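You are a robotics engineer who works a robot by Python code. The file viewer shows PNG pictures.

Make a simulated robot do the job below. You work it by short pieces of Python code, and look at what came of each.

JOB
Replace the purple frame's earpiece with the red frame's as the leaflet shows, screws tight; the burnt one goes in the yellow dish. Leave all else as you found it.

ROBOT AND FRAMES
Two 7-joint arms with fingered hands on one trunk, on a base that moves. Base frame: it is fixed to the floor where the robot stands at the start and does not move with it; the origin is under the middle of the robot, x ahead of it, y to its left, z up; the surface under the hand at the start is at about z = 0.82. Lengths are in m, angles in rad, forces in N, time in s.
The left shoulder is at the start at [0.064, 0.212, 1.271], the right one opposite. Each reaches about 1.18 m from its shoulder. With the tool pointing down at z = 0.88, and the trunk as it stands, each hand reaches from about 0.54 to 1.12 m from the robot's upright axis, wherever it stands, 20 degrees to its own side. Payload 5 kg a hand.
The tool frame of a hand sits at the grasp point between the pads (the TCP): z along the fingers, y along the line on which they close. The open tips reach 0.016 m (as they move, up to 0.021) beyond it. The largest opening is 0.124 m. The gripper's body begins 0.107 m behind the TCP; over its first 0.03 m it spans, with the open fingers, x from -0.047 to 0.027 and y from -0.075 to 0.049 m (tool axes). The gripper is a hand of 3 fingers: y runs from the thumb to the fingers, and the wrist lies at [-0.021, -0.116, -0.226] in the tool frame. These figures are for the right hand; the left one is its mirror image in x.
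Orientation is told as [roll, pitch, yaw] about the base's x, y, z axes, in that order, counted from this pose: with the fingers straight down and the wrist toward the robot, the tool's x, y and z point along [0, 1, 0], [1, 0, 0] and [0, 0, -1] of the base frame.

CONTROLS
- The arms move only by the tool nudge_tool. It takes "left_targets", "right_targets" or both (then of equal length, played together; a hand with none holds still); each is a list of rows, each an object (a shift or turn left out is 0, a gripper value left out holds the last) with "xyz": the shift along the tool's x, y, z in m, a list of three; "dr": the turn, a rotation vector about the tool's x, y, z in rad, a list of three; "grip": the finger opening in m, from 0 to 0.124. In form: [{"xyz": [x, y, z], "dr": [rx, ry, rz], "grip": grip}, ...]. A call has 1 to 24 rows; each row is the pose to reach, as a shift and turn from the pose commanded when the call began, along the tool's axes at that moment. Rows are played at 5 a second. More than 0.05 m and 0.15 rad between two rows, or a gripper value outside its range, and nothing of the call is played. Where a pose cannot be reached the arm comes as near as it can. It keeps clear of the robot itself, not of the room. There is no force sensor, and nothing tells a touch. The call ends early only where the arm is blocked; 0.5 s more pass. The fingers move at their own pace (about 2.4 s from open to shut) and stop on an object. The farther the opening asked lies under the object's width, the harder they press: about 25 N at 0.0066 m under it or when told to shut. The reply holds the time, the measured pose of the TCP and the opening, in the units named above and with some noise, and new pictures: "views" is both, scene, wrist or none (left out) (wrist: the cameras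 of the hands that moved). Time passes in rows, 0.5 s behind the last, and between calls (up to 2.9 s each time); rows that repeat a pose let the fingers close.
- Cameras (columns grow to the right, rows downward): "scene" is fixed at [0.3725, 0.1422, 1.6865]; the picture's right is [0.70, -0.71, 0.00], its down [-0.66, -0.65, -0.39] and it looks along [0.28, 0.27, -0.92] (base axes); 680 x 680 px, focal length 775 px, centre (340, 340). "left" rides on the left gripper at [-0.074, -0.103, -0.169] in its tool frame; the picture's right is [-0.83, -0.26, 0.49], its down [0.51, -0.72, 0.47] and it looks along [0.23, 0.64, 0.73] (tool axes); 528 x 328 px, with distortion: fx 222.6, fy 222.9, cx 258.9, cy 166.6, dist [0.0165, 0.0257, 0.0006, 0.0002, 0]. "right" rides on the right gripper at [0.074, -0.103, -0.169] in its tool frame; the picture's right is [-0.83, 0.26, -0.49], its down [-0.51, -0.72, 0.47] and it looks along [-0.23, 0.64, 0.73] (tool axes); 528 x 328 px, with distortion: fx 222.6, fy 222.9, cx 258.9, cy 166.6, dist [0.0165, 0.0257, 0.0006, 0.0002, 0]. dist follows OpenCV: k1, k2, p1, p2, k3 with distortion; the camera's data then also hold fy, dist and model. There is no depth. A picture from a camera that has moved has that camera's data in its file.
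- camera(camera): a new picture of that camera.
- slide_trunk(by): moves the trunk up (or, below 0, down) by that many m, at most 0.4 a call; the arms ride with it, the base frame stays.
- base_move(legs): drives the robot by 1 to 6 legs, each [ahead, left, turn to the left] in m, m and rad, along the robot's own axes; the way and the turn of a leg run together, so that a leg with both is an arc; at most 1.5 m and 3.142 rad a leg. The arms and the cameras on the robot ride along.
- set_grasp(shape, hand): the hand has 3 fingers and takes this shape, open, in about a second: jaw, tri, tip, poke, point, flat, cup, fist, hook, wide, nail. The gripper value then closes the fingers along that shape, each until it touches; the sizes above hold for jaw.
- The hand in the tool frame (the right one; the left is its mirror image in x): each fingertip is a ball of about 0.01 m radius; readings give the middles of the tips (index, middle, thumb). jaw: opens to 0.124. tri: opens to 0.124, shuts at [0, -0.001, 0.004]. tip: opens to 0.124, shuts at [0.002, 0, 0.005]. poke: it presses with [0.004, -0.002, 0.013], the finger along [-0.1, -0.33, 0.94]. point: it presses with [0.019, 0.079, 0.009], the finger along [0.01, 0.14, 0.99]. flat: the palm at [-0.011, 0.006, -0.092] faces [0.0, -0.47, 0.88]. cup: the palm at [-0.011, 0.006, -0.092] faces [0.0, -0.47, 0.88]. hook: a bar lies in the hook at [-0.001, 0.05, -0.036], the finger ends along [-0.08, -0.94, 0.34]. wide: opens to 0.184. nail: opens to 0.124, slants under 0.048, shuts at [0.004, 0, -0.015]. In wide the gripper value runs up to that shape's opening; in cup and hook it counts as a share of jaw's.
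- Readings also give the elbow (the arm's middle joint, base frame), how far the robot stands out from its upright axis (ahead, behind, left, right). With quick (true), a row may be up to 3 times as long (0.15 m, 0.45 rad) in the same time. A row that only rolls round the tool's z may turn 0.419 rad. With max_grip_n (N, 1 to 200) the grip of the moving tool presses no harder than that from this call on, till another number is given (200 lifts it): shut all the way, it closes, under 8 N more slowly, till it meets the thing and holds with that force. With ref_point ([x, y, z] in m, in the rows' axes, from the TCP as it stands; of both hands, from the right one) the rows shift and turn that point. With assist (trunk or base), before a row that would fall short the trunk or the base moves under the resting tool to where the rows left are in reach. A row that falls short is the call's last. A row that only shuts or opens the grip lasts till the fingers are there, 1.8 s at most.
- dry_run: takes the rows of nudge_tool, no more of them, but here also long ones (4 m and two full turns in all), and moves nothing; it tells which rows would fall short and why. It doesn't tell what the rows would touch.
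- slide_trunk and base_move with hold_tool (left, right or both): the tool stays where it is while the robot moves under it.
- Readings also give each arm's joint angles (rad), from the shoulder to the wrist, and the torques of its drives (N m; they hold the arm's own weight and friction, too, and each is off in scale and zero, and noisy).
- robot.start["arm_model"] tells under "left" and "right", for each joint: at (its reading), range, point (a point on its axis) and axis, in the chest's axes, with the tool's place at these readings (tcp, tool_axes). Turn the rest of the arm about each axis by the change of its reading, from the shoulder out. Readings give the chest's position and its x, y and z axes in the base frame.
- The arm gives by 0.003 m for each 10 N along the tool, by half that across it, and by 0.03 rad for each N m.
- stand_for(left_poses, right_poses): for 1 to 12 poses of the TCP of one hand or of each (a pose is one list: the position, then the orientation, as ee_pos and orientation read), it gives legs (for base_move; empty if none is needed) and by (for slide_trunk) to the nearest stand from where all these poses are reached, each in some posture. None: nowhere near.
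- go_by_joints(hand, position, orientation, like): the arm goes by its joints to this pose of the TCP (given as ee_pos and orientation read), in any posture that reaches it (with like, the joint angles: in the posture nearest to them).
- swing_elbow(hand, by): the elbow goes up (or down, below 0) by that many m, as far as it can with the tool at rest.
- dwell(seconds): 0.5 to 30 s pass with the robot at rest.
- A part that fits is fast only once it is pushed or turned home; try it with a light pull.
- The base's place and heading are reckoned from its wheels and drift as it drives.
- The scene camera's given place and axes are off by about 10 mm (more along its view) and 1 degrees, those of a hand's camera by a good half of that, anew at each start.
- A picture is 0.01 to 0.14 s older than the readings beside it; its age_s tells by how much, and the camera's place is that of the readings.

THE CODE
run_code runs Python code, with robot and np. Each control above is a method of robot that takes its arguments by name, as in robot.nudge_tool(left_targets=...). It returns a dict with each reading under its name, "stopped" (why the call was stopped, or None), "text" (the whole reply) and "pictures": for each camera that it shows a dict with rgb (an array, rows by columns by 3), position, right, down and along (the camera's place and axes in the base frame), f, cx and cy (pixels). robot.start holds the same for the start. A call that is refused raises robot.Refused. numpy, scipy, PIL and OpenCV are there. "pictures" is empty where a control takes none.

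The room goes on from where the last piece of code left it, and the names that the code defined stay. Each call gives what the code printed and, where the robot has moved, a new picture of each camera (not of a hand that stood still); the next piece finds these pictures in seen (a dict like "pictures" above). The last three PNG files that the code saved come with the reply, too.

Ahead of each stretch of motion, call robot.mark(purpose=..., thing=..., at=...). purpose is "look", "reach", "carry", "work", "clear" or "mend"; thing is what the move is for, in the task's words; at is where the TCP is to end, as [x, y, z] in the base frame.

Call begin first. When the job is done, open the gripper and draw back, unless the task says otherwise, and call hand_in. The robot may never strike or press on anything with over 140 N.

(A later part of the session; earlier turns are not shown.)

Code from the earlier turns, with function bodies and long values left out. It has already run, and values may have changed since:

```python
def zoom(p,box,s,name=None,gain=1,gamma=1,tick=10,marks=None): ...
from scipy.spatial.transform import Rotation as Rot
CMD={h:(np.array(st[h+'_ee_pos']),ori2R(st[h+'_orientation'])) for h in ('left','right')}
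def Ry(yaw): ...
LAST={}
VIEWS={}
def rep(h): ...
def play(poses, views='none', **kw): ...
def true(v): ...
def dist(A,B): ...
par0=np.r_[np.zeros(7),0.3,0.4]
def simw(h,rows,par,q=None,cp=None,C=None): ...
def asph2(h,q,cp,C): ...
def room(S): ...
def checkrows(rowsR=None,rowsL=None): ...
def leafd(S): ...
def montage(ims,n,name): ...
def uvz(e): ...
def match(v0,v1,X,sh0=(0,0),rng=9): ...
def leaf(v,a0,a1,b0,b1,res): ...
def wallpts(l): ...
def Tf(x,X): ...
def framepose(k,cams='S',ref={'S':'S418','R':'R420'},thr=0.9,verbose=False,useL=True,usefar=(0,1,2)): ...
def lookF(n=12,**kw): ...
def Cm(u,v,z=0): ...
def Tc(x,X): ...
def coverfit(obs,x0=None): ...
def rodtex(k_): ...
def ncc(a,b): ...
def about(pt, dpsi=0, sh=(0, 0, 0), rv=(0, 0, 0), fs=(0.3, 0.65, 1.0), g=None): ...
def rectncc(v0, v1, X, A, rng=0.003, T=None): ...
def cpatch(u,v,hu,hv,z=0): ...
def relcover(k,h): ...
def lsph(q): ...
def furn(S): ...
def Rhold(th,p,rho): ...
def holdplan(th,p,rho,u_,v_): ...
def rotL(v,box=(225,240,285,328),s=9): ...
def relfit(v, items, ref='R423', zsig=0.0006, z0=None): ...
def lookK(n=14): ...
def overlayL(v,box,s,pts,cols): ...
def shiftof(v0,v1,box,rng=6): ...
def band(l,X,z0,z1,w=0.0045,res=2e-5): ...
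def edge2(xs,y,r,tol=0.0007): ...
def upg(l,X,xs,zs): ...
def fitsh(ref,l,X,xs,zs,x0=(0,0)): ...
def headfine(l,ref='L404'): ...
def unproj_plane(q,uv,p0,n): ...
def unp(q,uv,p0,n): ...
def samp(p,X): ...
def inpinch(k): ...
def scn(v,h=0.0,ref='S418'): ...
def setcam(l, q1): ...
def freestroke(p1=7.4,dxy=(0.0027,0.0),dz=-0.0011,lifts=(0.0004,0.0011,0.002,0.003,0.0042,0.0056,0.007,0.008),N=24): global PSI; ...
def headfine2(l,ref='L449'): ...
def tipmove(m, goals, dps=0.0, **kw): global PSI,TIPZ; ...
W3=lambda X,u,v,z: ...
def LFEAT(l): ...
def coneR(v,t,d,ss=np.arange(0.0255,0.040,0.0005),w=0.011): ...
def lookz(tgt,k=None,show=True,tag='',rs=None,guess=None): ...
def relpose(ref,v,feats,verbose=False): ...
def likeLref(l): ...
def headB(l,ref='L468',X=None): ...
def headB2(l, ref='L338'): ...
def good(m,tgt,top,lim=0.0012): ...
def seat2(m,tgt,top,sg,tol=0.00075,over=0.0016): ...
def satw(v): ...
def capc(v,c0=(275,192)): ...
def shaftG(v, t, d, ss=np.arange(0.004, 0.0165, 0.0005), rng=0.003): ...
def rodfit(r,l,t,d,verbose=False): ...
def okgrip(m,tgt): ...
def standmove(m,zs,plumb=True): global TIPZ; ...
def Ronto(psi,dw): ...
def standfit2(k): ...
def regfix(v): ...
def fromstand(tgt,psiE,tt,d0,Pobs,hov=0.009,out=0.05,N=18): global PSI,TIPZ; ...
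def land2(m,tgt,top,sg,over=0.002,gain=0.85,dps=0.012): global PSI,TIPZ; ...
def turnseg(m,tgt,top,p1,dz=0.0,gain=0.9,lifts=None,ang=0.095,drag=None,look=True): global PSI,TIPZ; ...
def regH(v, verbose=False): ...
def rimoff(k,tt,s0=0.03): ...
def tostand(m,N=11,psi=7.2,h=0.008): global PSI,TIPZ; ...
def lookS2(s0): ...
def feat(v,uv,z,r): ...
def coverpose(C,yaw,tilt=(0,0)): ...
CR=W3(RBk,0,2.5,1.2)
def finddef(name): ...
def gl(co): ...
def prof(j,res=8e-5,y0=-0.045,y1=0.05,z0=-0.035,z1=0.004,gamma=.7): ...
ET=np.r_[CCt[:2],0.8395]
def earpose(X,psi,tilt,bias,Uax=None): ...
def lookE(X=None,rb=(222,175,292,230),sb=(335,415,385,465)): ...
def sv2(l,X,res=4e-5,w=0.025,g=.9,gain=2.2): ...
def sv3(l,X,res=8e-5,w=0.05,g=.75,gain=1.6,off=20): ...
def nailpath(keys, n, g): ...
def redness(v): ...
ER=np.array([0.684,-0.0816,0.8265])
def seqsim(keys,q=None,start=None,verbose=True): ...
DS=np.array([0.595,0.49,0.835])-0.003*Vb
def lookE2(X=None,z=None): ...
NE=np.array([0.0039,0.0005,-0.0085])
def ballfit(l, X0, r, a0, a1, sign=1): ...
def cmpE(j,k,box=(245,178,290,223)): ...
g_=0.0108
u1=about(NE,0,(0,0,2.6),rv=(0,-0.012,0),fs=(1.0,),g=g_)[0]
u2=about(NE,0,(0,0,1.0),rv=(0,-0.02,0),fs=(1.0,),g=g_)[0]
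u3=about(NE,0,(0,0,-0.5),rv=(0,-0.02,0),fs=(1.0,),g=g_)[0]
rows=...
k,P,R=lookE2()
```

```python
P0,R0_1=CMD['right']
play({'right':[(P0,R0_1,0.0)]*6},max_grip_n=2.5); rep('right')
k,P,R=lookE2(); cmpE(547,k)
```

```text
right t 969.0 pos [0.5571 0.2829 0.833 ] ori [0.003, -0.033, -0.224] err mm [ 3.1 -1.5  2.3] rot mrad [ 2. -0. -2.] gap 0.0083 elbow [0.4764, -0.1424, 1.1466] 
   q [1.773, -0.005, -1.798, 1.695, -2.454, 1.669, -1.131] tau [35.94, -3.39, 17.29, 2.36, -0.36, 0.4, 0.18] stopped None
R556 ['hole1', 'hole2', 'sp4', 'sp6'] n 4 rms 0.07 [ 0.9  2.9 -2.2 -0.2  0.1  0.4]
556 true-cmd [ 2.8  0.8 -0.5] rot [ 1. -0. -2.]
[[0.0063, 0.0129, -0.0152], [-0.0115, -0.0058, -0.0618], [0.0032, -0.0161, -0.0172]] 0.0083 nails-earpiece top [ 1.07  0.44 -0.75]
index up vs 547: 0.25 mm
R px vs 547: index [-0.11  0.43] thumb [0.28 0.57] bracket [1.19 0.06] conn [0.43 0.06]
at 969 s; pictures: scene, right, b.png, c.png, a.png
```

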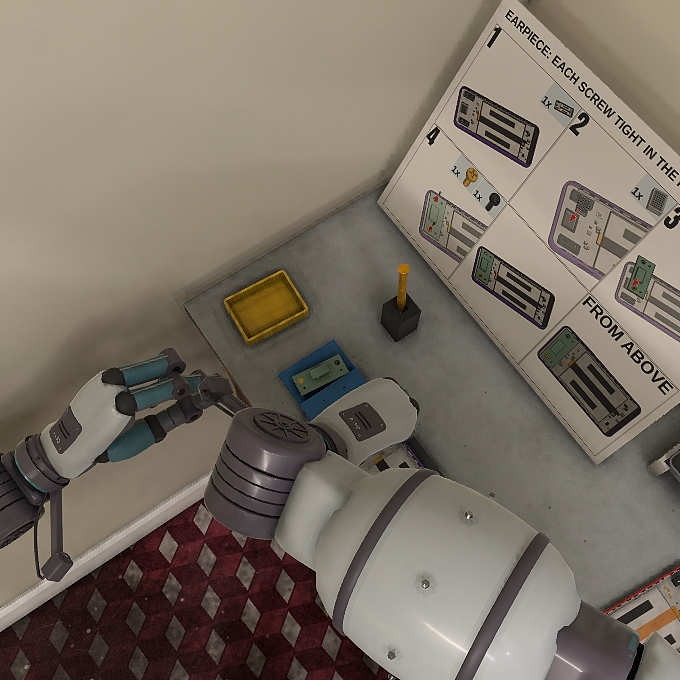

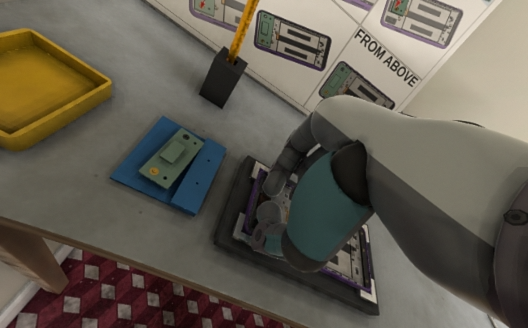

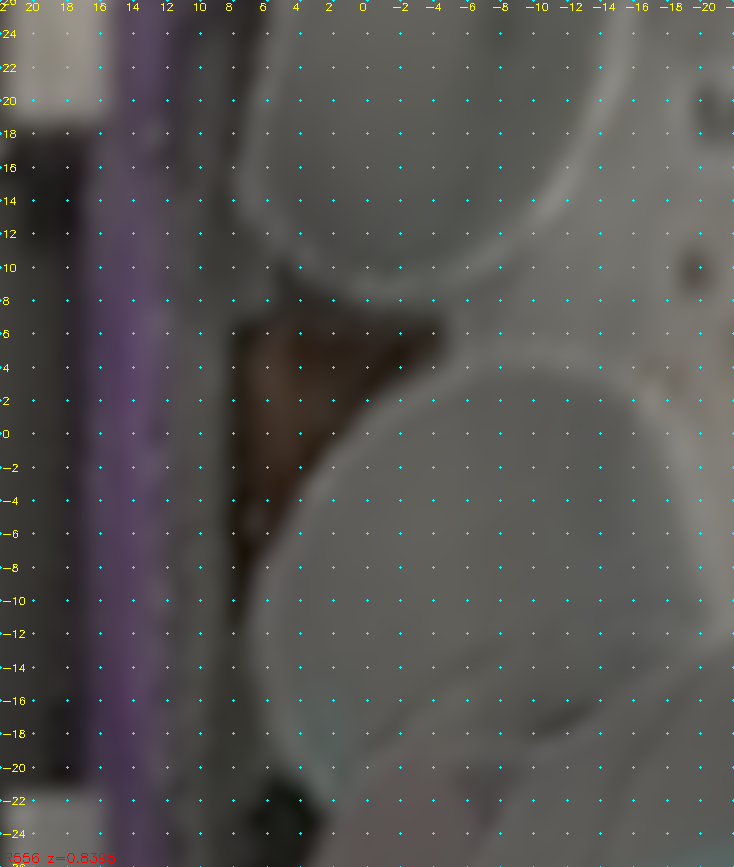

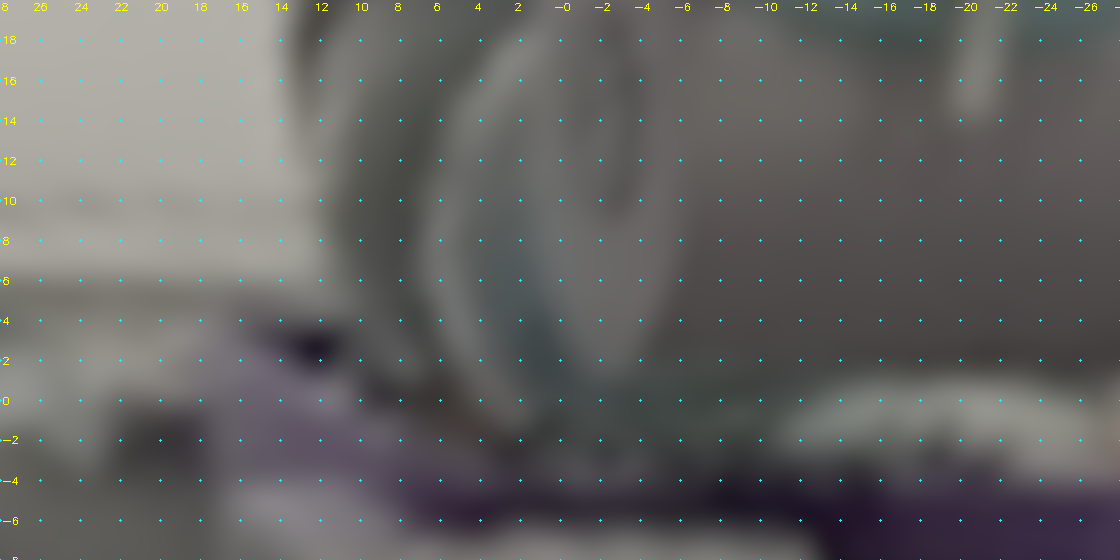

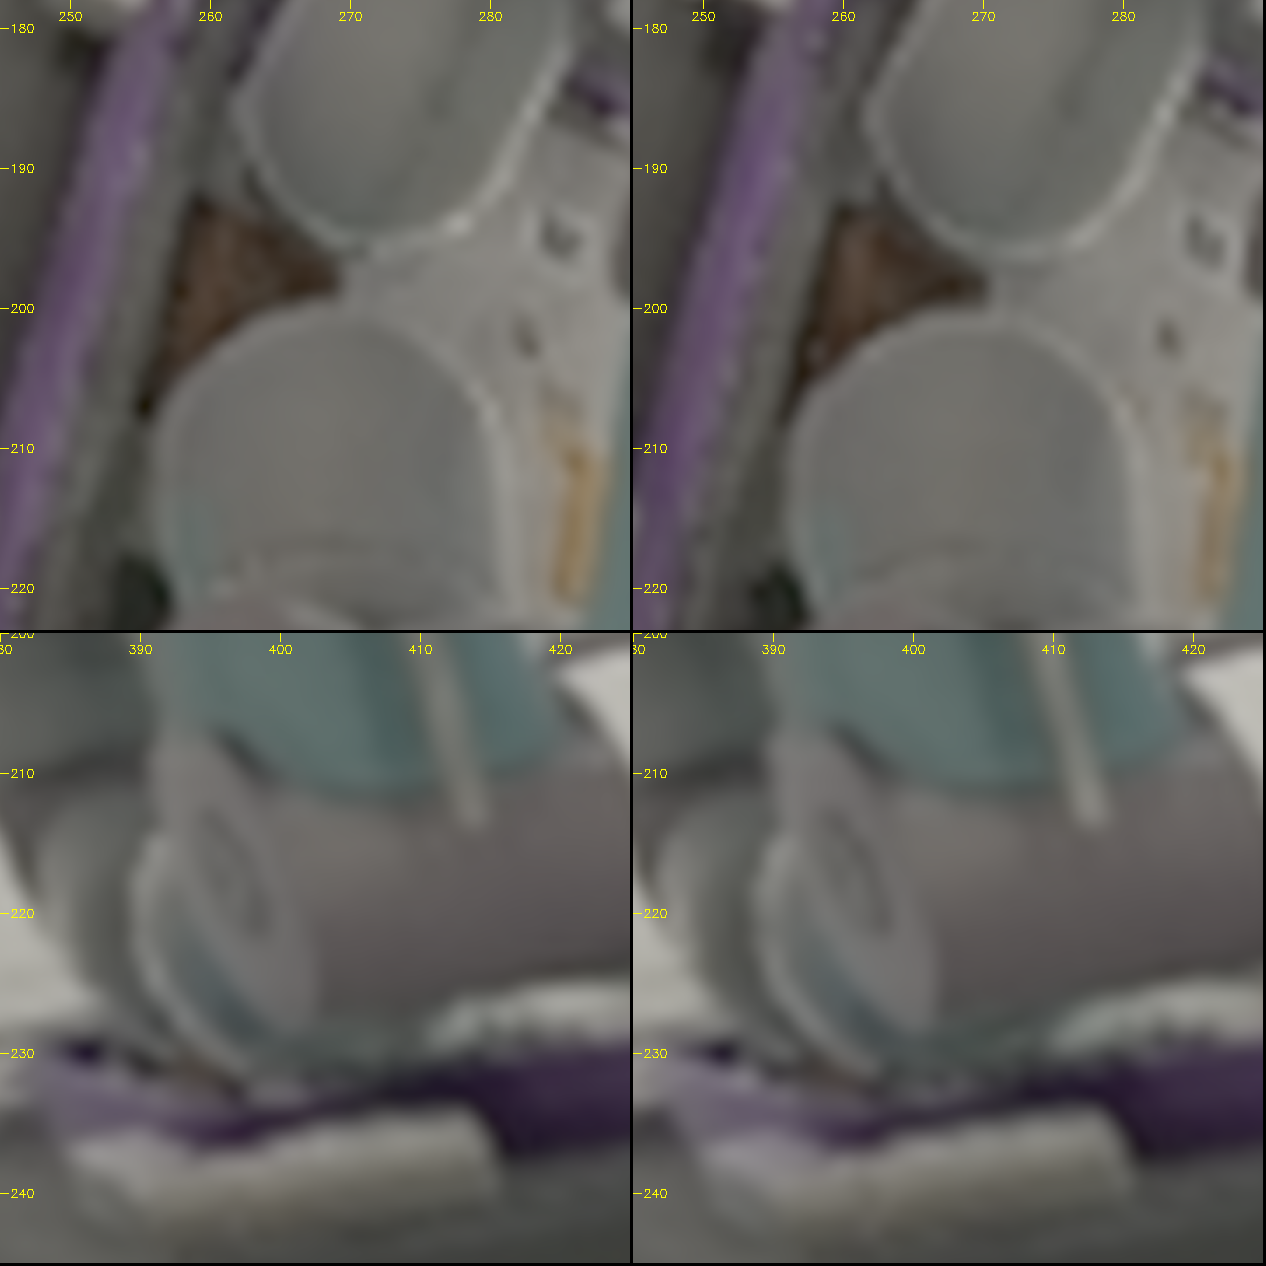

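```python
rows=about(NE,0,(0.2,0,2.9),fs=(0.2,0.4,0.55,0.67,0.77,0.86,0.93,1.0,1.0))
robot.mark(purpose='carry',thing='burnt earpiece',at=[float(v) for v in rows[-1][0]])
play({'right':rows}); rep('right')
k,P,R=lookE2(); cmpE(556,k)
```

```text
right t 971.0 pos [0.5569 0.2827 0.8338] ori [0.001, -0.034, -0.223] err mm [ 2.7 -1.6  0.2] rot mrad [-0. -1. -1.] gap 0.0057 elbow [0.4781, -0.1445, 1.1468] 
   q [1.777, -0.003, -1.798, 1.698, -2.452, 1.67, -1.131] tau [39.64, -3.06, 18.03, 2.32, -1.11, 0.93, 0.23] stopped None
R557 ['hole1', 'hole2', 'sp4', 'sp5', 'sp6', 'pinb'] n 6 rms 0.08 [ 0.2  2.9 -2.7 -0.6  0.5  1.2]
557 true-cmd [ 2.4  0.6 -2.4] rot [-0. -1. -0.]
[[0.0056, 0.0114, -0.0152], [-0.0126, -0.0046, -0.0632], [0.003, -0.0155, -0.0171]] 0.0057 nails-earpiece top [0.9  0.19 0.23]
index up vs 547: 0.83 mm
R px vs 547: index [-0.63  1.83] thumb [ 0.14 -0.77] bracket [0.55 0.26] conn [ 0.07 -0.41]
at 971 s; pictures: scene, b.png, c.png, a.png
```

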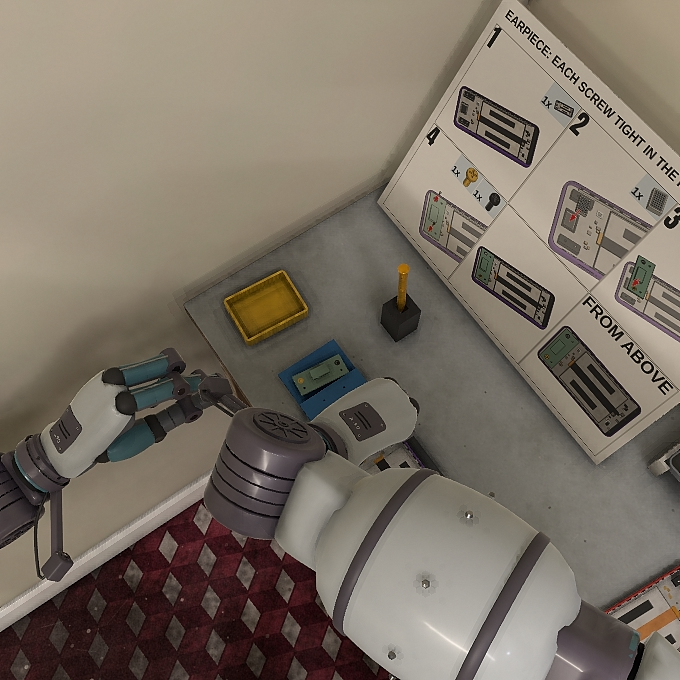

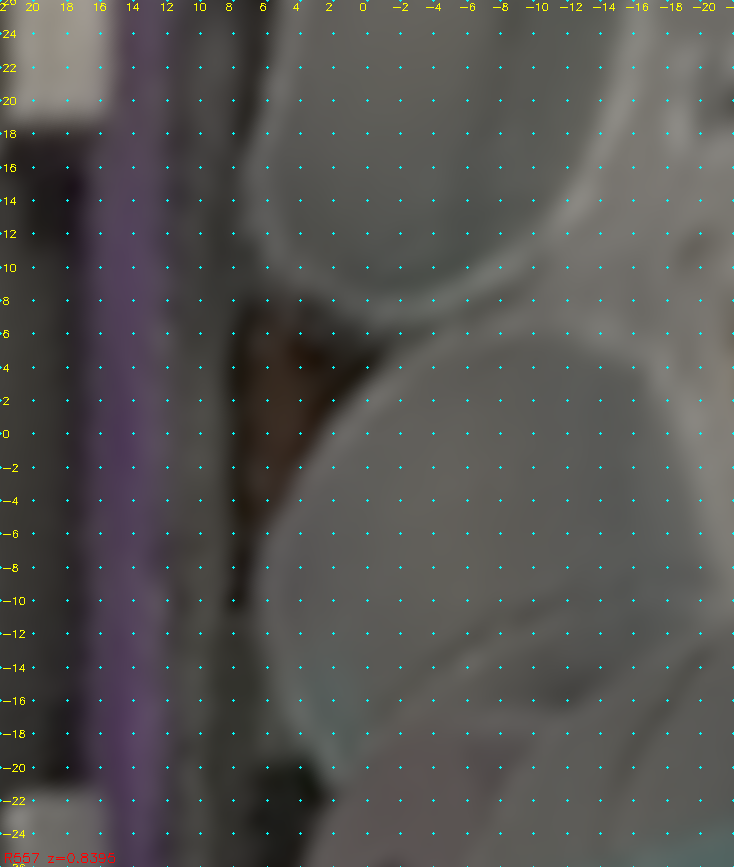

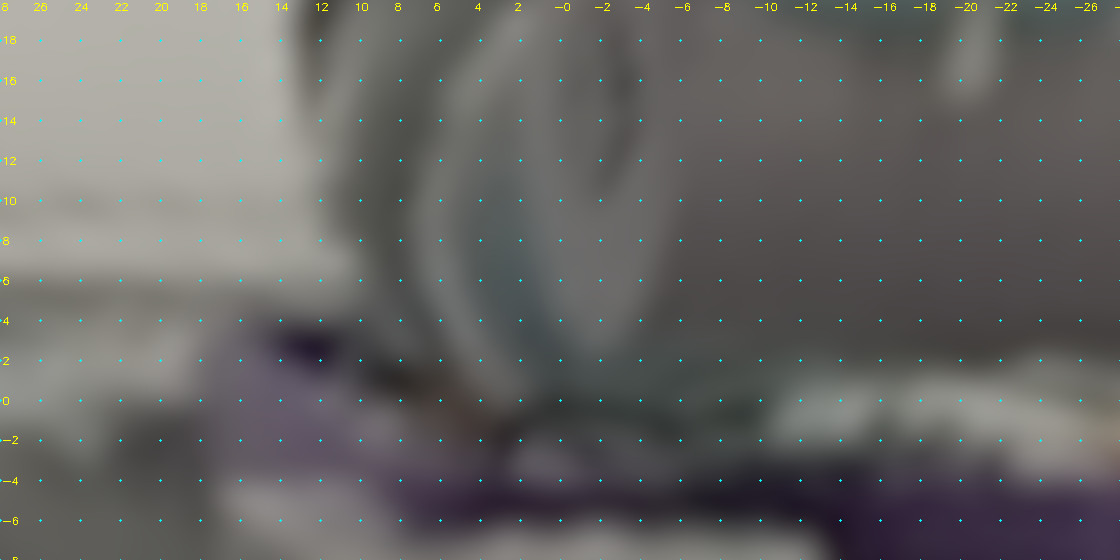

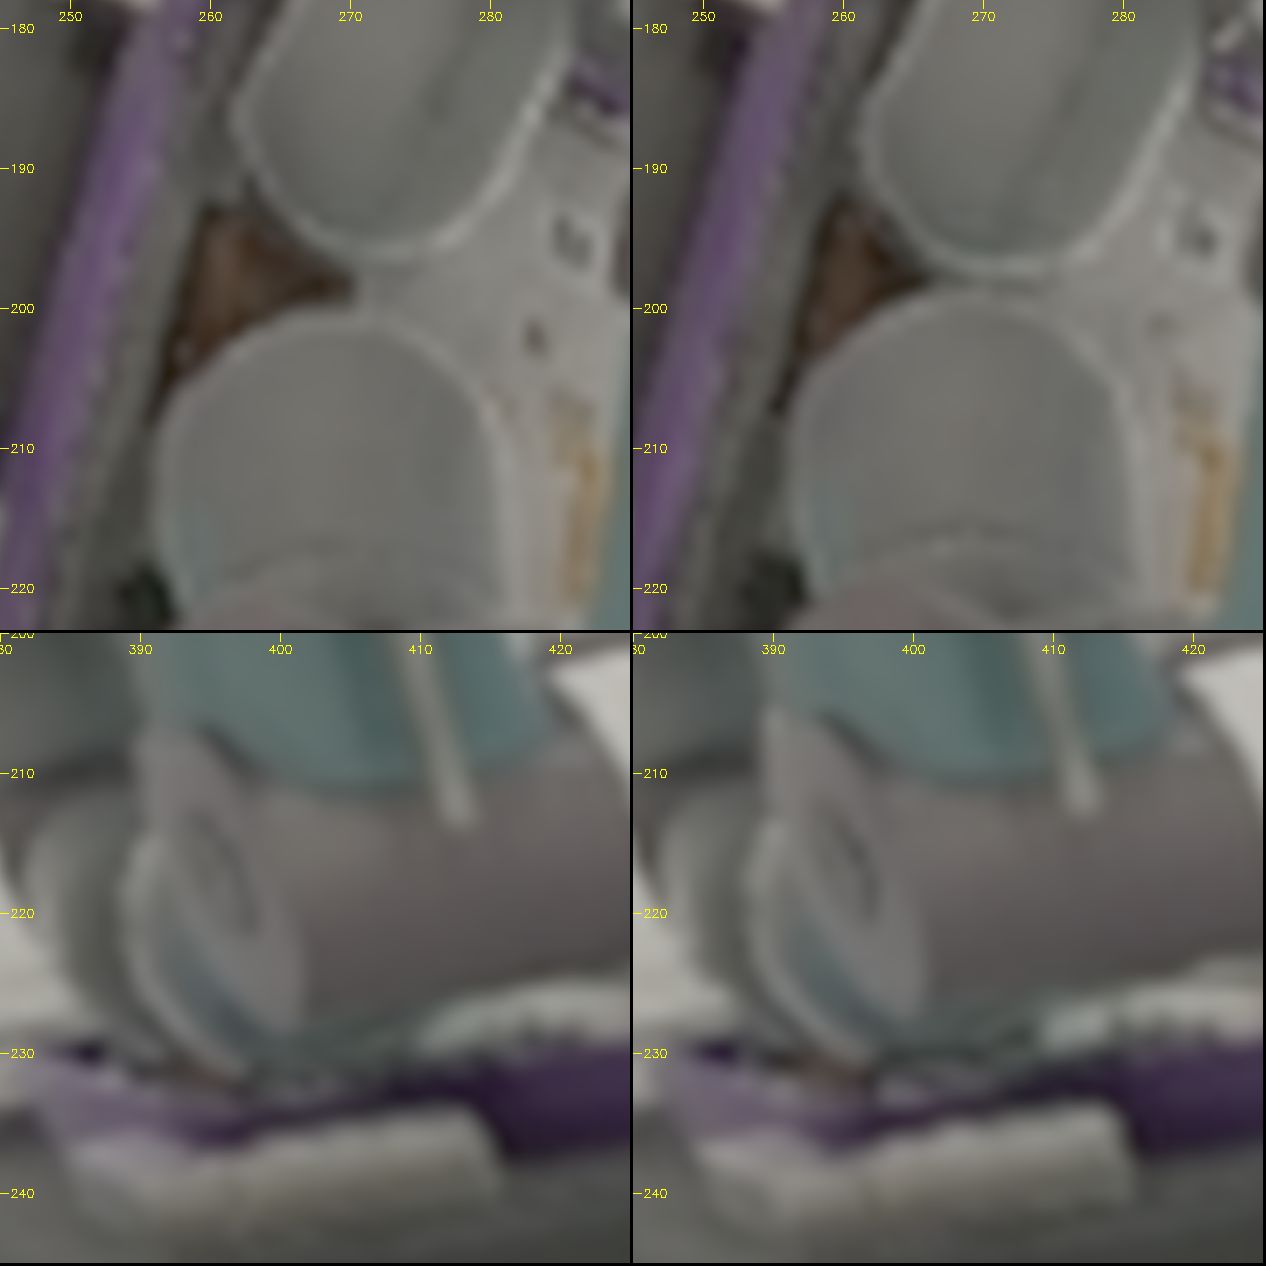

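```python
def Rpin(psi,t=0.0,phi=0.0):
    # tool attitude: yaw psi, index side raised by t, camera side (+x) lowered by phi
    R_=Ry(psi); return Rot.from_rotvec(t*R_[:,0]*-1).as_matrix()@Rot.from_rotvec(-phi*R_[:,1]).as_matrix()@R_
Rt=Rpin(6.06,0.1,0.2); print(np.round(Rt[2],3))
def seqsim2(keys,start,q=None):
    cp=np.array(LAST['chest position']); C=np.array(LAST['chest axes']).T; q=np.array(LAST['right_joint angles']) if q is None else q; X0,a0=start; a0=np.array(a0,float); SL=asph2('left',np.array(LAST['left_joint angles']),cp,C)
    for nm,X,a in keys:
        a=np.array(a,float); n=int(max(np.linalg.norm(X-X0)/0.03,np.abs(a-a0).max()/0.11,2)); rr=[(X0+(X-X0)*f-Rpin(*(a0+(a-a0)*f))@NE,Rpin(*(a0+(a-a0)*f))) for f in np.arange(1,n+1)/n]
        o=simw('right',rr,par0,q=q); S=[asph2('right',x_[:7],cp,C) for x_ in o]; q=o[-1,:7]
        print(nm,np.round(o[-1,:8],2),'err %.3f'%o[:,8].max(),'room',np.min([room(s)[:3] for s in S],0),'leaf %.3f'%min(leafd(s) for s in S),'left %.3f'%min(dist(s,SL) for s in S))
        X0,a0=X,a
    return q
for ph in (0.24,-0.24):
    seqsim2([('pocket',ET,(6.06,0,ph)),('up',ET+[0,0,.04],(6.1,0,ph)),('dish',DS,(6.5,0,0)),('up',DS+[0,0,.05],(6.5,0,0)),('mid',np.array([.58,.2,.90]),(5.5,0,ph/2)),('red up',ER+[0,0,.05],(4.41,0,ph)),('red',ER,(4.41,0,ph)),('red up',ER+[0,0,.05],(4.41,0,ph)),('pocket',ET+[0,0,.02],(6.06,0,ph)),('rest',CR+[0,0,.02],(7.5,0,0))],start=(ET,(6.06,0.03,0)))
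```

```text
[-0.198  0.1   -0.975]
pocket [ 1.81 -0.12 -1.82  1.54 -2.3   1.78 -1.28  1.16] err 0.000 room [0.126 0.296 0.008] leaf 0.147 left 0.020
up [ 1.87 -0.11 -1.8   1.59 -2.25  1.78 -1.31  1.19] err 0.000 room [0.128 0.316 0.028] leaf 0.158 left 0.034
dish [ 1.77 -0.33 -1.8   1.17 -2.38  1.25 -1.63  1.15] err 0.000 room [0.013 0.32  0.004] leaf 0.149 left 0.028
up [ 1.83 -0.32 -1.74  1.22 -2.35  1.31 -1.65  1.18] err 0.000 room [0.013 0.32  0.028] leaf 0.162 left 0.051
mid [ 1.83  0.03 -1.69  1.62 -2.14  2.   -0.84  1.17] err 0.000 room [0.028 0.283 0.055] leaf 0.149 left 0.044
red up [ 1.95  0.34 -1.86  1.3  -1.54  1.94 -0.38  1.23] err 0.003 room [0.208 0.263 0.045] leaf -0.009 left 0.177
red [ 1.92  0.3  -1.93  1.24 -1.53  1.86 -0.4   1.21] err 0.000 room [ 0.422  0.252 -0.005] leaf -0.034 left 0.273
red up [ 2.    0.32 -1.95  1.3  -1.47  1.89 -0.39  1.25] err 0.000 room [0.422 0.268 0.02 ] leaf -0.022 left 0.273
pocket [ 2.13 -0.23 -2.1   1.56 -1.94  1.5  -1.12  1.3 ] err 0.000 room [0.126 0.298 0.028] leaf 0.012 left 0.035
rest [ 2.16 -0.12 -2.21  1.46 -1.71  0.34 -2.57  1.32] err 0.000 room [0.099 0.32  0.018] leaf 0.158 left 0.034
pocket [ 1.73  0.1  -1.78  1.8  -2.57  1.51 -1.    1.13] err 0.000 room [0.183 0.223 0.008] leaf 0.149 left 0.072
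up [ 1.79  0.11 -1.76  1.84 -2.52  1.51 -1.04  1.16] err 0.000 room [0.207 0.233 0.028] leaf 0.159 left 0.106
dish [ 1.79 -0.33 -1.81  1.17 -2.36  1.24 -1.62  1.16] err 0.000 room [0.013 0.266 0.004] leaf 0.149 left 0.028
up [ 1.84 -0.32 -1.76  1.22 -2.33  1.3  -1.64  1.18] err 0.000 room [0.013 0.32  0.028] leaf 0.162 left 0.051
mid [ 1.8   0.1  -1.68  1.77 -2.3   1.92 -0.69  1.16] err 0.000 room [0.033 0.249 0.055] leaf 0.154 left 0.044
red up [ 1.87  0.4  -1.78  1.58 -1.94  1.96  0.01  1.2 ] err 0.000 room [0.241 0.22  0.045] leaf 0.035 left 0.191
red [ 1.85  0.37 -1.86  1.53 -1.95  1.87  0.03  1.18] err 0.000 room [ 0.408  0.217 -0.005] leaf 0.009 left 0.273
red up [ 1.94  0.39 -1.87  1.58 -1.87  1.89  0.03  1.22] err 0.000 room [0.408 0.235 0.02 ] leaf 0.022 left 0.273
pocket [ 2.09 -0.02 -2.09  1.82 -2.32  1.28 -0.71  1.29] err 0.000 room [0.204 0.265 0.028] leaf 0.046 left 0.105
rest [ 2.27 -0.21 -2.36  1.46 -1.6   0.2  -2.52  1.36] err 0.000 room [0.099 0.32  0.018] leaf 0.157 left 0.096
at 971 s; pictures: none, as the robot has not moved
```

```python
NC=np.array([0.0075,0.0005,-0.006])
P,R=true('R557'); c557=P+R@NC; print('corner now',uvz(c557-ET))
Pc_,Rc_=CMD['right']; bias=P-Pc_; eRl=R@Rc_.T
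def cornerpose(Xw,psi,t,phi,g=None):
    Rw=Rpin(psi,t,phi); return (Xw-Rw@NC-bias, eRl.T@Rw, g)
g_=0.0115
tgtC=W3(ET,1.9+0.05,2.8,0); tgtC[2]=c557[2]+0.0022
a1=about(NE,0,(0,0,-0.9),fs=(1.0,))[0]
rows=[a1,(a1[0],a1[1],g_),cornerpose(c557+[0,0,0.002],6.06,0.03,0.02,g_),cornerpose((c557+tgtC)/2+[0,0,0.002],6.06,0.025,0.10,g_),cornerpose(tgtC+[0,0,0.0005],6.06,0.02,0.19,g_),cornerpose(tgtC,6.06,0.017,0.24,g_)]
checkrows(rowsR=[(a,b) for a,b,_ in rows])
robot.mark(purpose='mend',thing='burnt earpiece',at=[float(v) for v in rows[-1][0]])
play({'right':rows}); rep('right')
k,P,R=lookE2(); print('corner',uvz(P+R@NC-ET),np.round(R[2],3))
def cmpE(j,k,box=(240,178,285,223)):
    montage([zoom(VIEWS['R%d'%i],box,14,gamma=.5) for i in (j,k)]+[zoom(VIEWS['L%d'%i],(380,200,425,245),14,gamma=.55) for i in (j,k)],2,'a.png')
    print('R px vs 547:',*['%s %s'%(nm,shiftof('R547','R%d'%k,box_,rng=4)) for nm,box_ in dict(index=(264,178,284,195),thumb=(257,199,282,215)).items()])
cmpE(557,k)
```

```text
corner now [ 1.11  3.79 -2.27]
hands 0.021 room R [0.127 0.274 0.01 ] L [0.027 0.585 0.071] err 0.000 0.000 end R [ 1.83 -0.12 -1.84  1.55 -2.28  1.78 -1.26  1.17] L [-0.26  0.64  0.26  2.06  0.43  0.42  0.47  0.95]
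right t 973.0 pos [0.555 0.281 0.838] ori [-0.243, -0.009, -0.224] err mm [ 0.6 -1.1  0.2] rot mrad [-2.  8. -1.] gap 0.0108 elbow [0.4631, -0.1004, 1.1217] 
   q [1.717, -0.093, -1.719, 1.552, -2.417, 1.862, -1.358] tau [38.54, -5.28, 17.94, 3.44, -0.96, 0.91, 0.17] stopped None
R558 ['hole1', 'hole2', 'sp4', 'sp6'] n 4 rms 0.11 [ 0.8  1.9 -2.4  0.3  0.2 -1.2]
558 true-cmd [ 1.1 -0.1 -1.9] rot [-1.  9. -3.]
[[0.005, 0.0162, -0.0143], [-0.0118, -0.0048, -0.0567], [0.0032, -0.0163, -0.0166]] 0.0108 nails-earpiece top [ 0.69 -1.    3.66]
corner [0.82 1.9  0.37] [-0.24   0.008 -0.971]
R px vs 547: index (array([ 0.58, -1.89]), np.float64(0.915)) thumb (array([-0.84,  1.28]), np.float64(0.904))
at 973 s; pictures: scene, right, b.png, c.png, a.png
```

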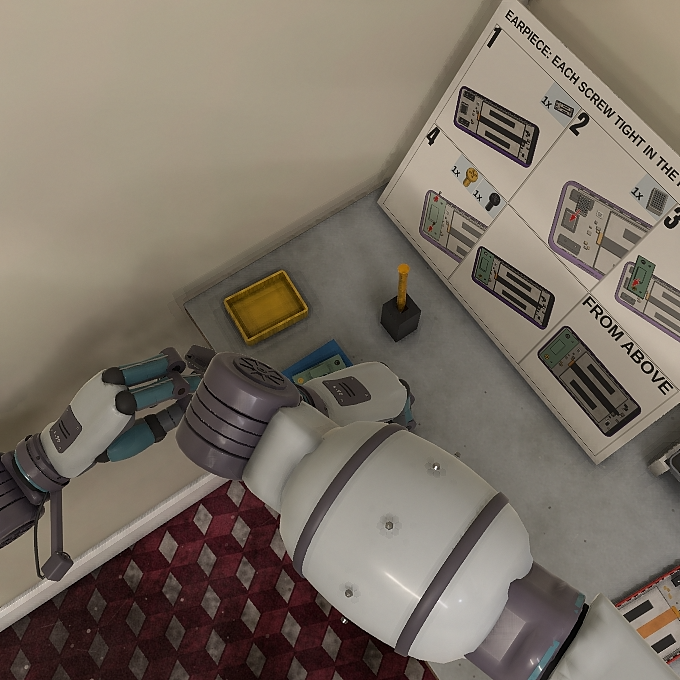

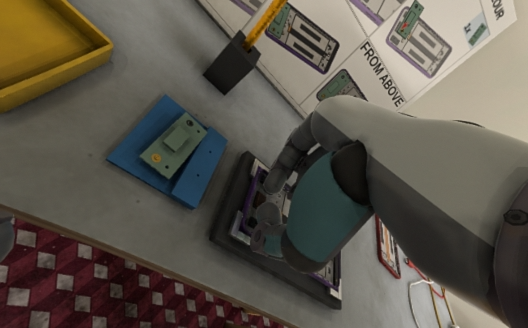

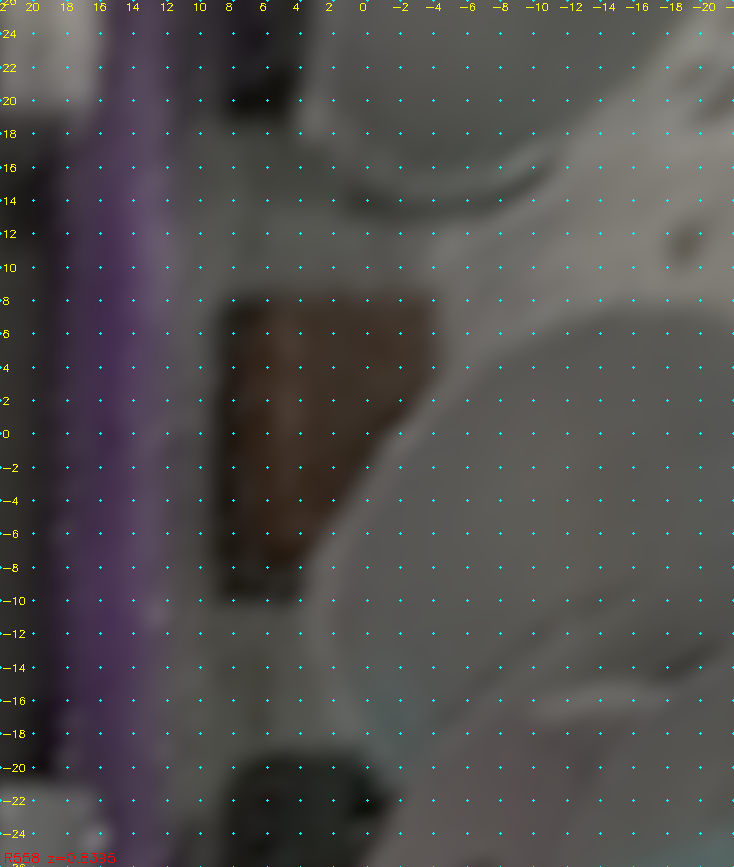

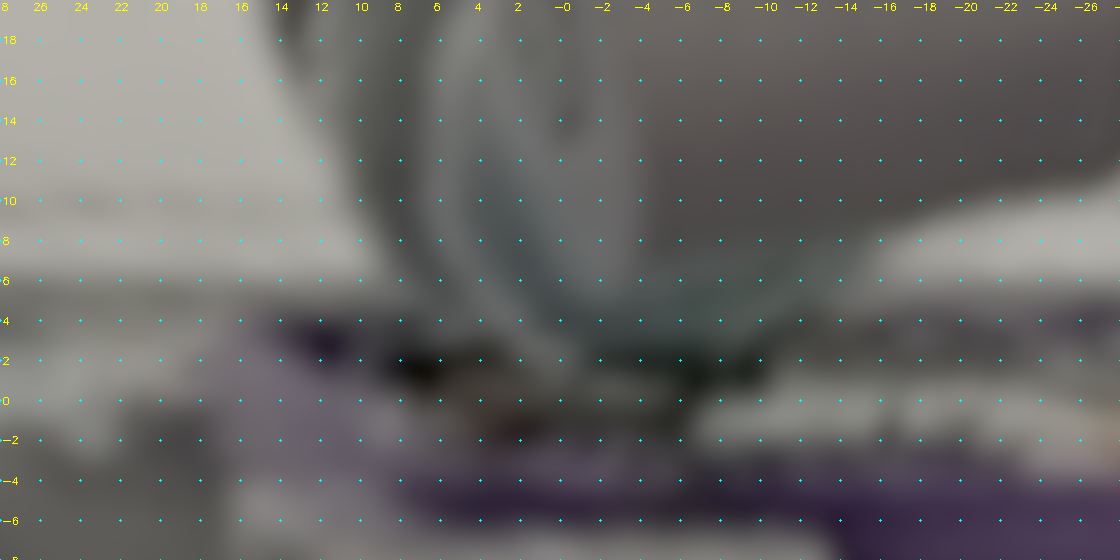

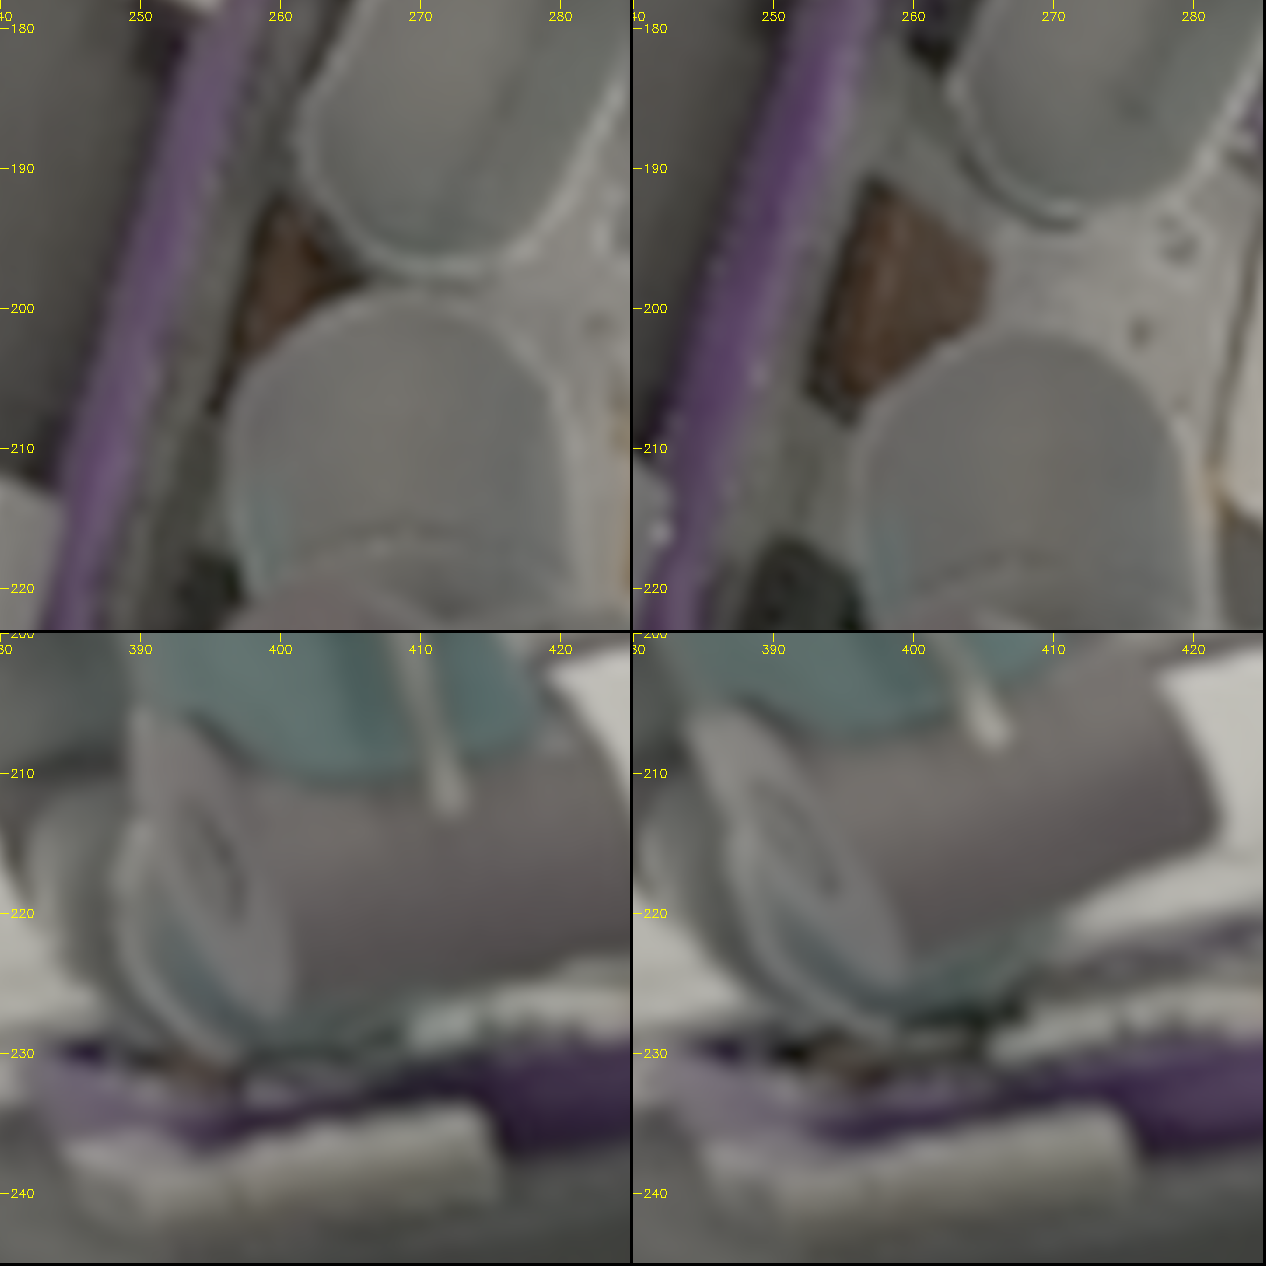

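```python
rows=[about(NC,0,s,fs=(1.0,))[0] for s in((1.5,0.5,-0.6),(1.9,0.6,-2.4),(1.9,0.6,-4.3),(1.9,0.6,-5.6))]
play({'right':rows}); rep('right')
k,P,R=lookE2(); print('corner',uvz(P+R@NC-ET),np.round(R[2],3)); cmpE(558,k)
```

```text
right t 974.2 pos [0.559  0.2807 0.8362] ori [-0.236, -0.018, -0.226] err mm [ 2.6 -1.6  4. ] rot mrad [ 3. -2. -3.] gap 0.0122 elbow [0.4631, -0.1004, 1.1217] 
   q [1.717, -0.094, -1.726, 1.541, -2.424, 1.852, -1.356] tau [34.7, -5.43, 14.71, 3.12, 0.23, -0.22, 0.2] stopped None
R559 ['hole1', 'hole2', 'sp4', 'sp6'] n 4 rms 0.06 [ 0.8  2.1 -2.9 -0.1  0.2  0.4]
559 true-cmd [ 3.2 -0.1  0.7] rot [ 2. -0. -2.]
[[0.0054, 0.0154, -0.0151], [-0.0118, -0.0048, -0.0567], [0.0029, -0.0169, -0.0162]] 0.0122 nails-earpiece top [ 4.62 -0.01  0.72]
corner [ 4.78  2.89 -2.56] [-0.235  0.016 -0.972]
R px vs 547: index (array([ 0.39, -1.32]), np.float64(0.873)) thumb (array([-0.81,  1.5 ]), np.float64(0.927))
at 974 s; pictures: scene, right, b.png, c.png, a.png
```

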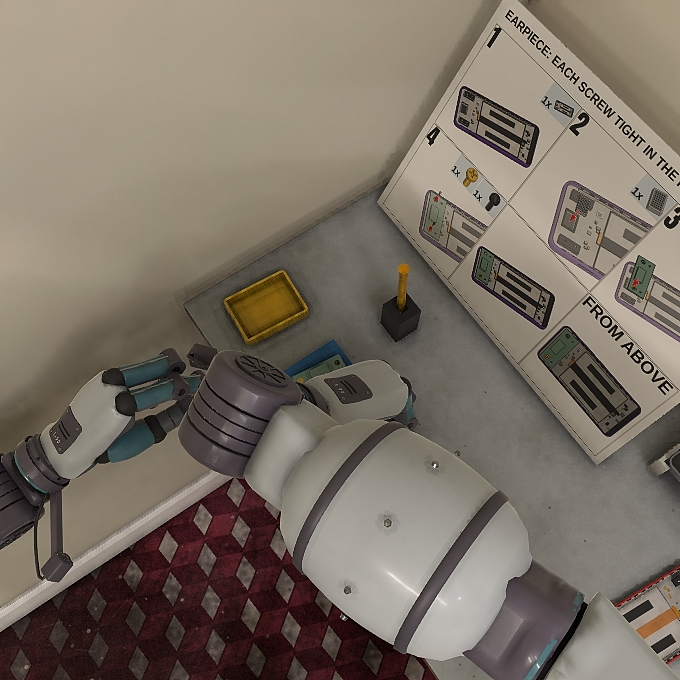

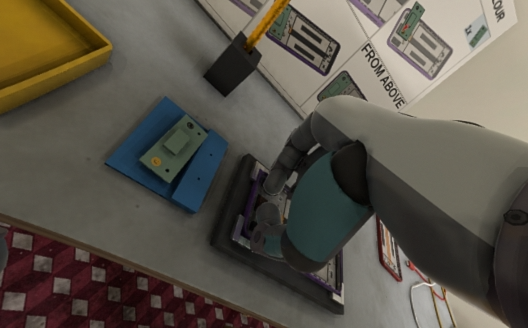

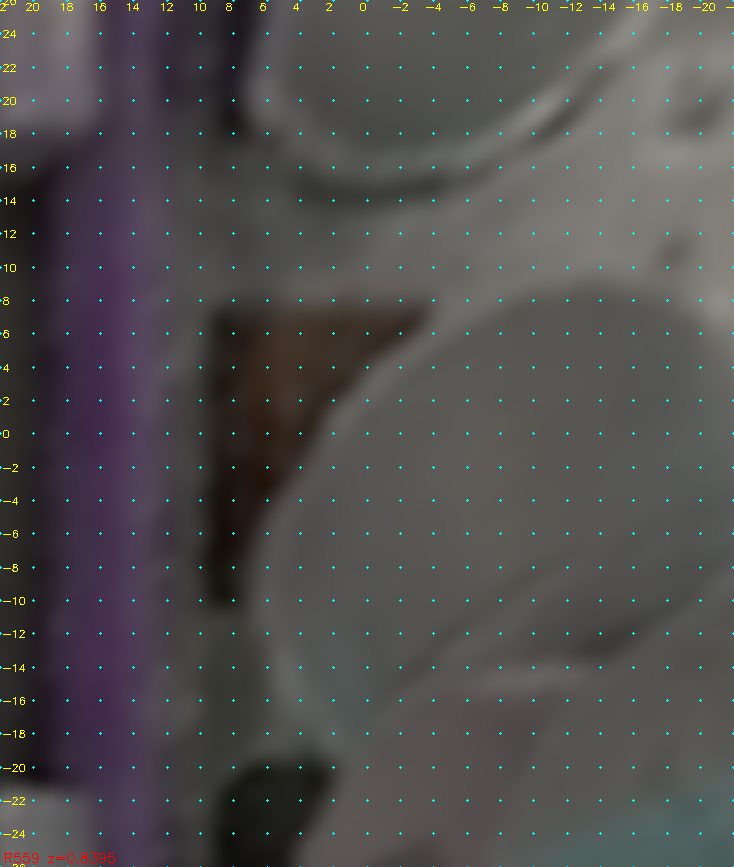

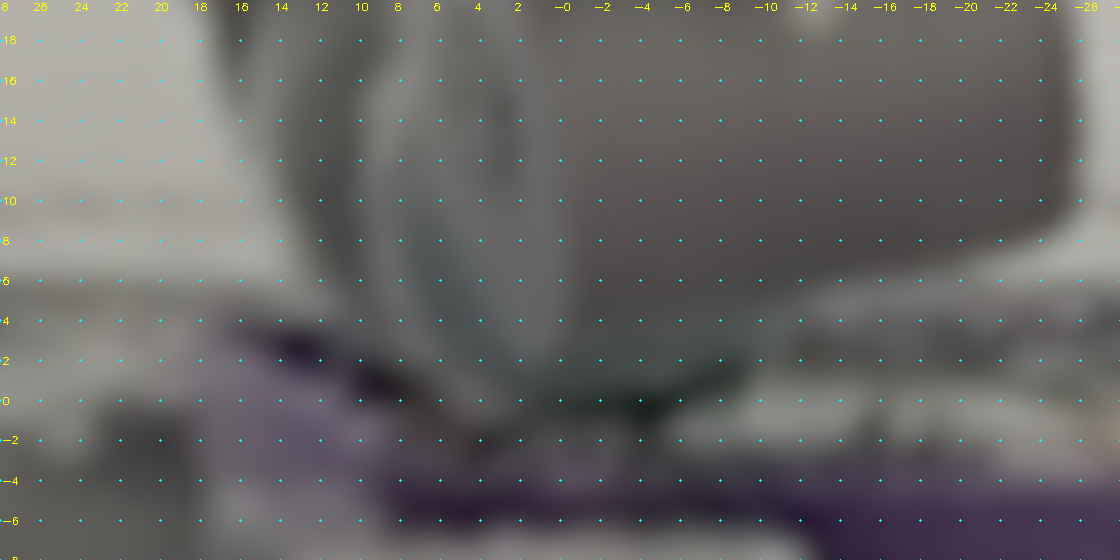

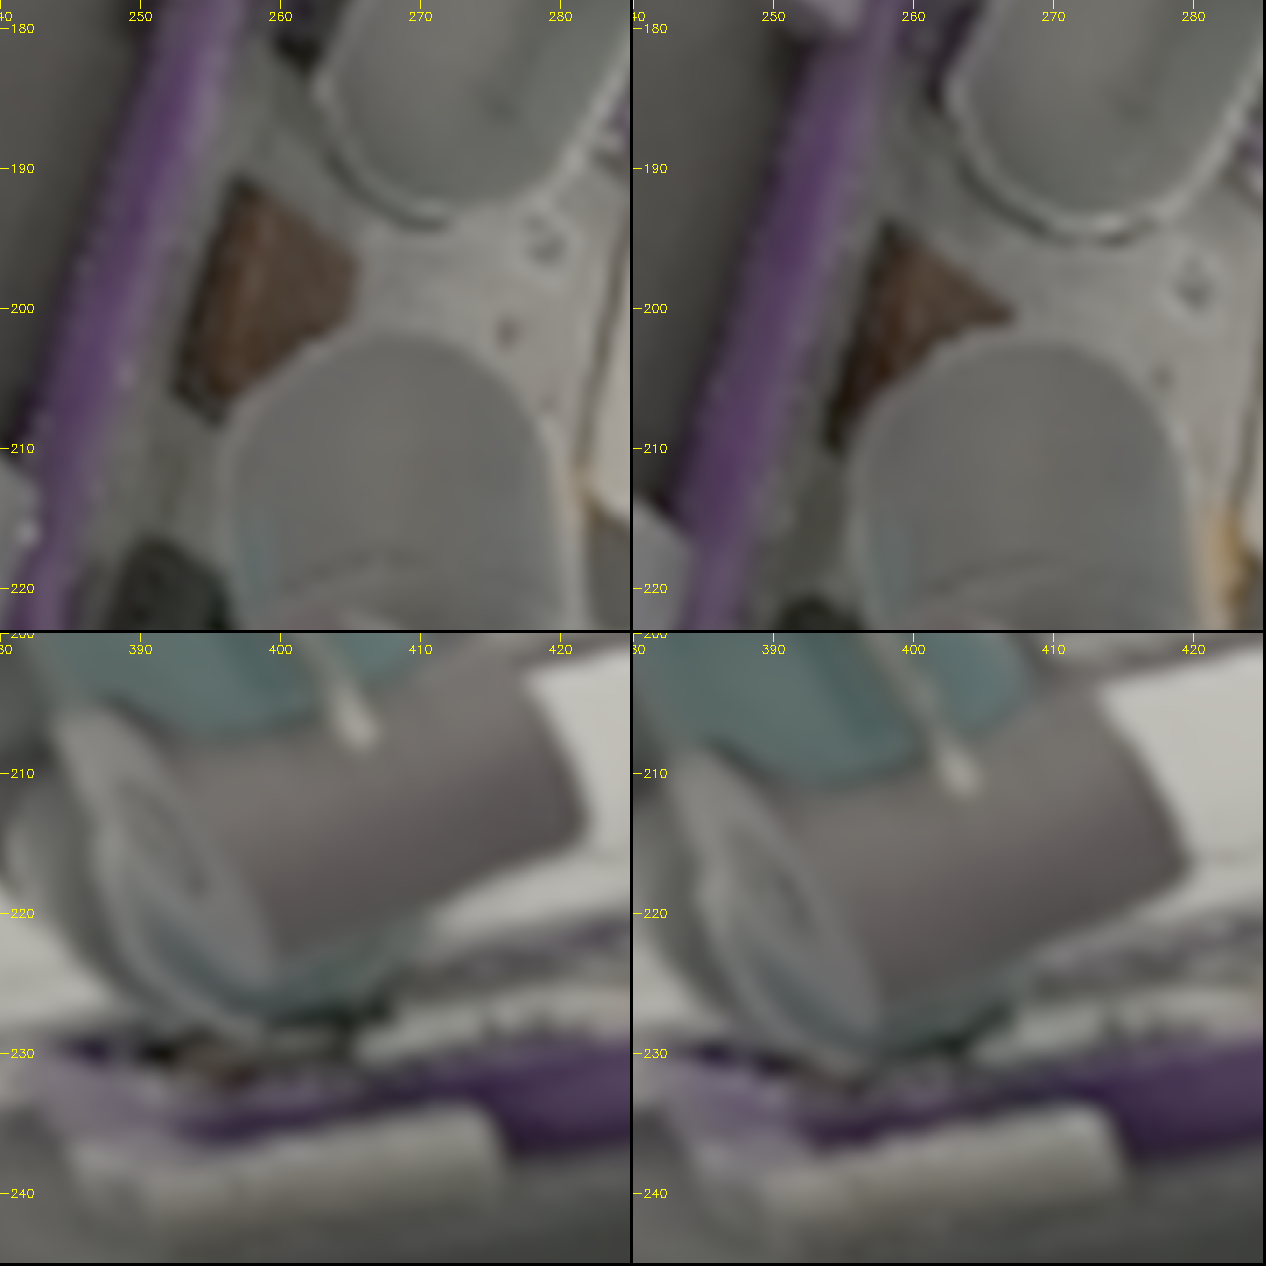

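```python
rows=[about(NC,0,s,fs=(1.0,))[0] for s in((-0.3,0,3.0),(-0.8,-0.2,4.6),(-0.8,-0.2,3.2),(-0.8,-0.2,1.9))]
play({'right':rows}); rep('right')
k,P,R=lookE2(); print('corner',uvz(P+R@NC-ET),np.round(R[2],3)); cmpE(559,k)
```

```text
right t 975.4 pos [0.5573 0.2813 0.8364] ori [-0.236, -0.018, -0.224] err mm [ 1.7 -0.9  2.3] rot mrad [ 3. -2. -1.] gap 0.0115 elbow [0.4673, -0.0993, 1.1281] 
   q [1.719, -0.096, -1.726, 1.543, -2.423, 1.854, -1.354] tau [34.81, -5.3, 16.04, 2.38, -0.14, -0.02, 0.39] stopped None
R560 ['hole1', 'hole2', 'sp4', 'sp6'] n 4 rms 0.06 [ 0.9  2.  -3.  -0.2  0.2  0.8]
560 true-cmd [ 2.8  0.6 -0.3] rot [ 2. -1. -2.]
[[0.0047, 0.0162, -0.0137], [-0.0118, -0.0048, -0.0567], [0.0029, -0.0169, -0.0162]] 0.0115 nails-earpiece top [3.29 0.4  1.62]
corner [ 3.45  3.31 -1.66] [-0.235  0.017 -0.972]
R px vs 547: index (array([ 0.35, -1.58]), np.float64(0.89)) thumb (array([-0.85,  1.54]), np.float64(0.929))
at 975 s; pictures: scene, b.png, c.png, a.png
```

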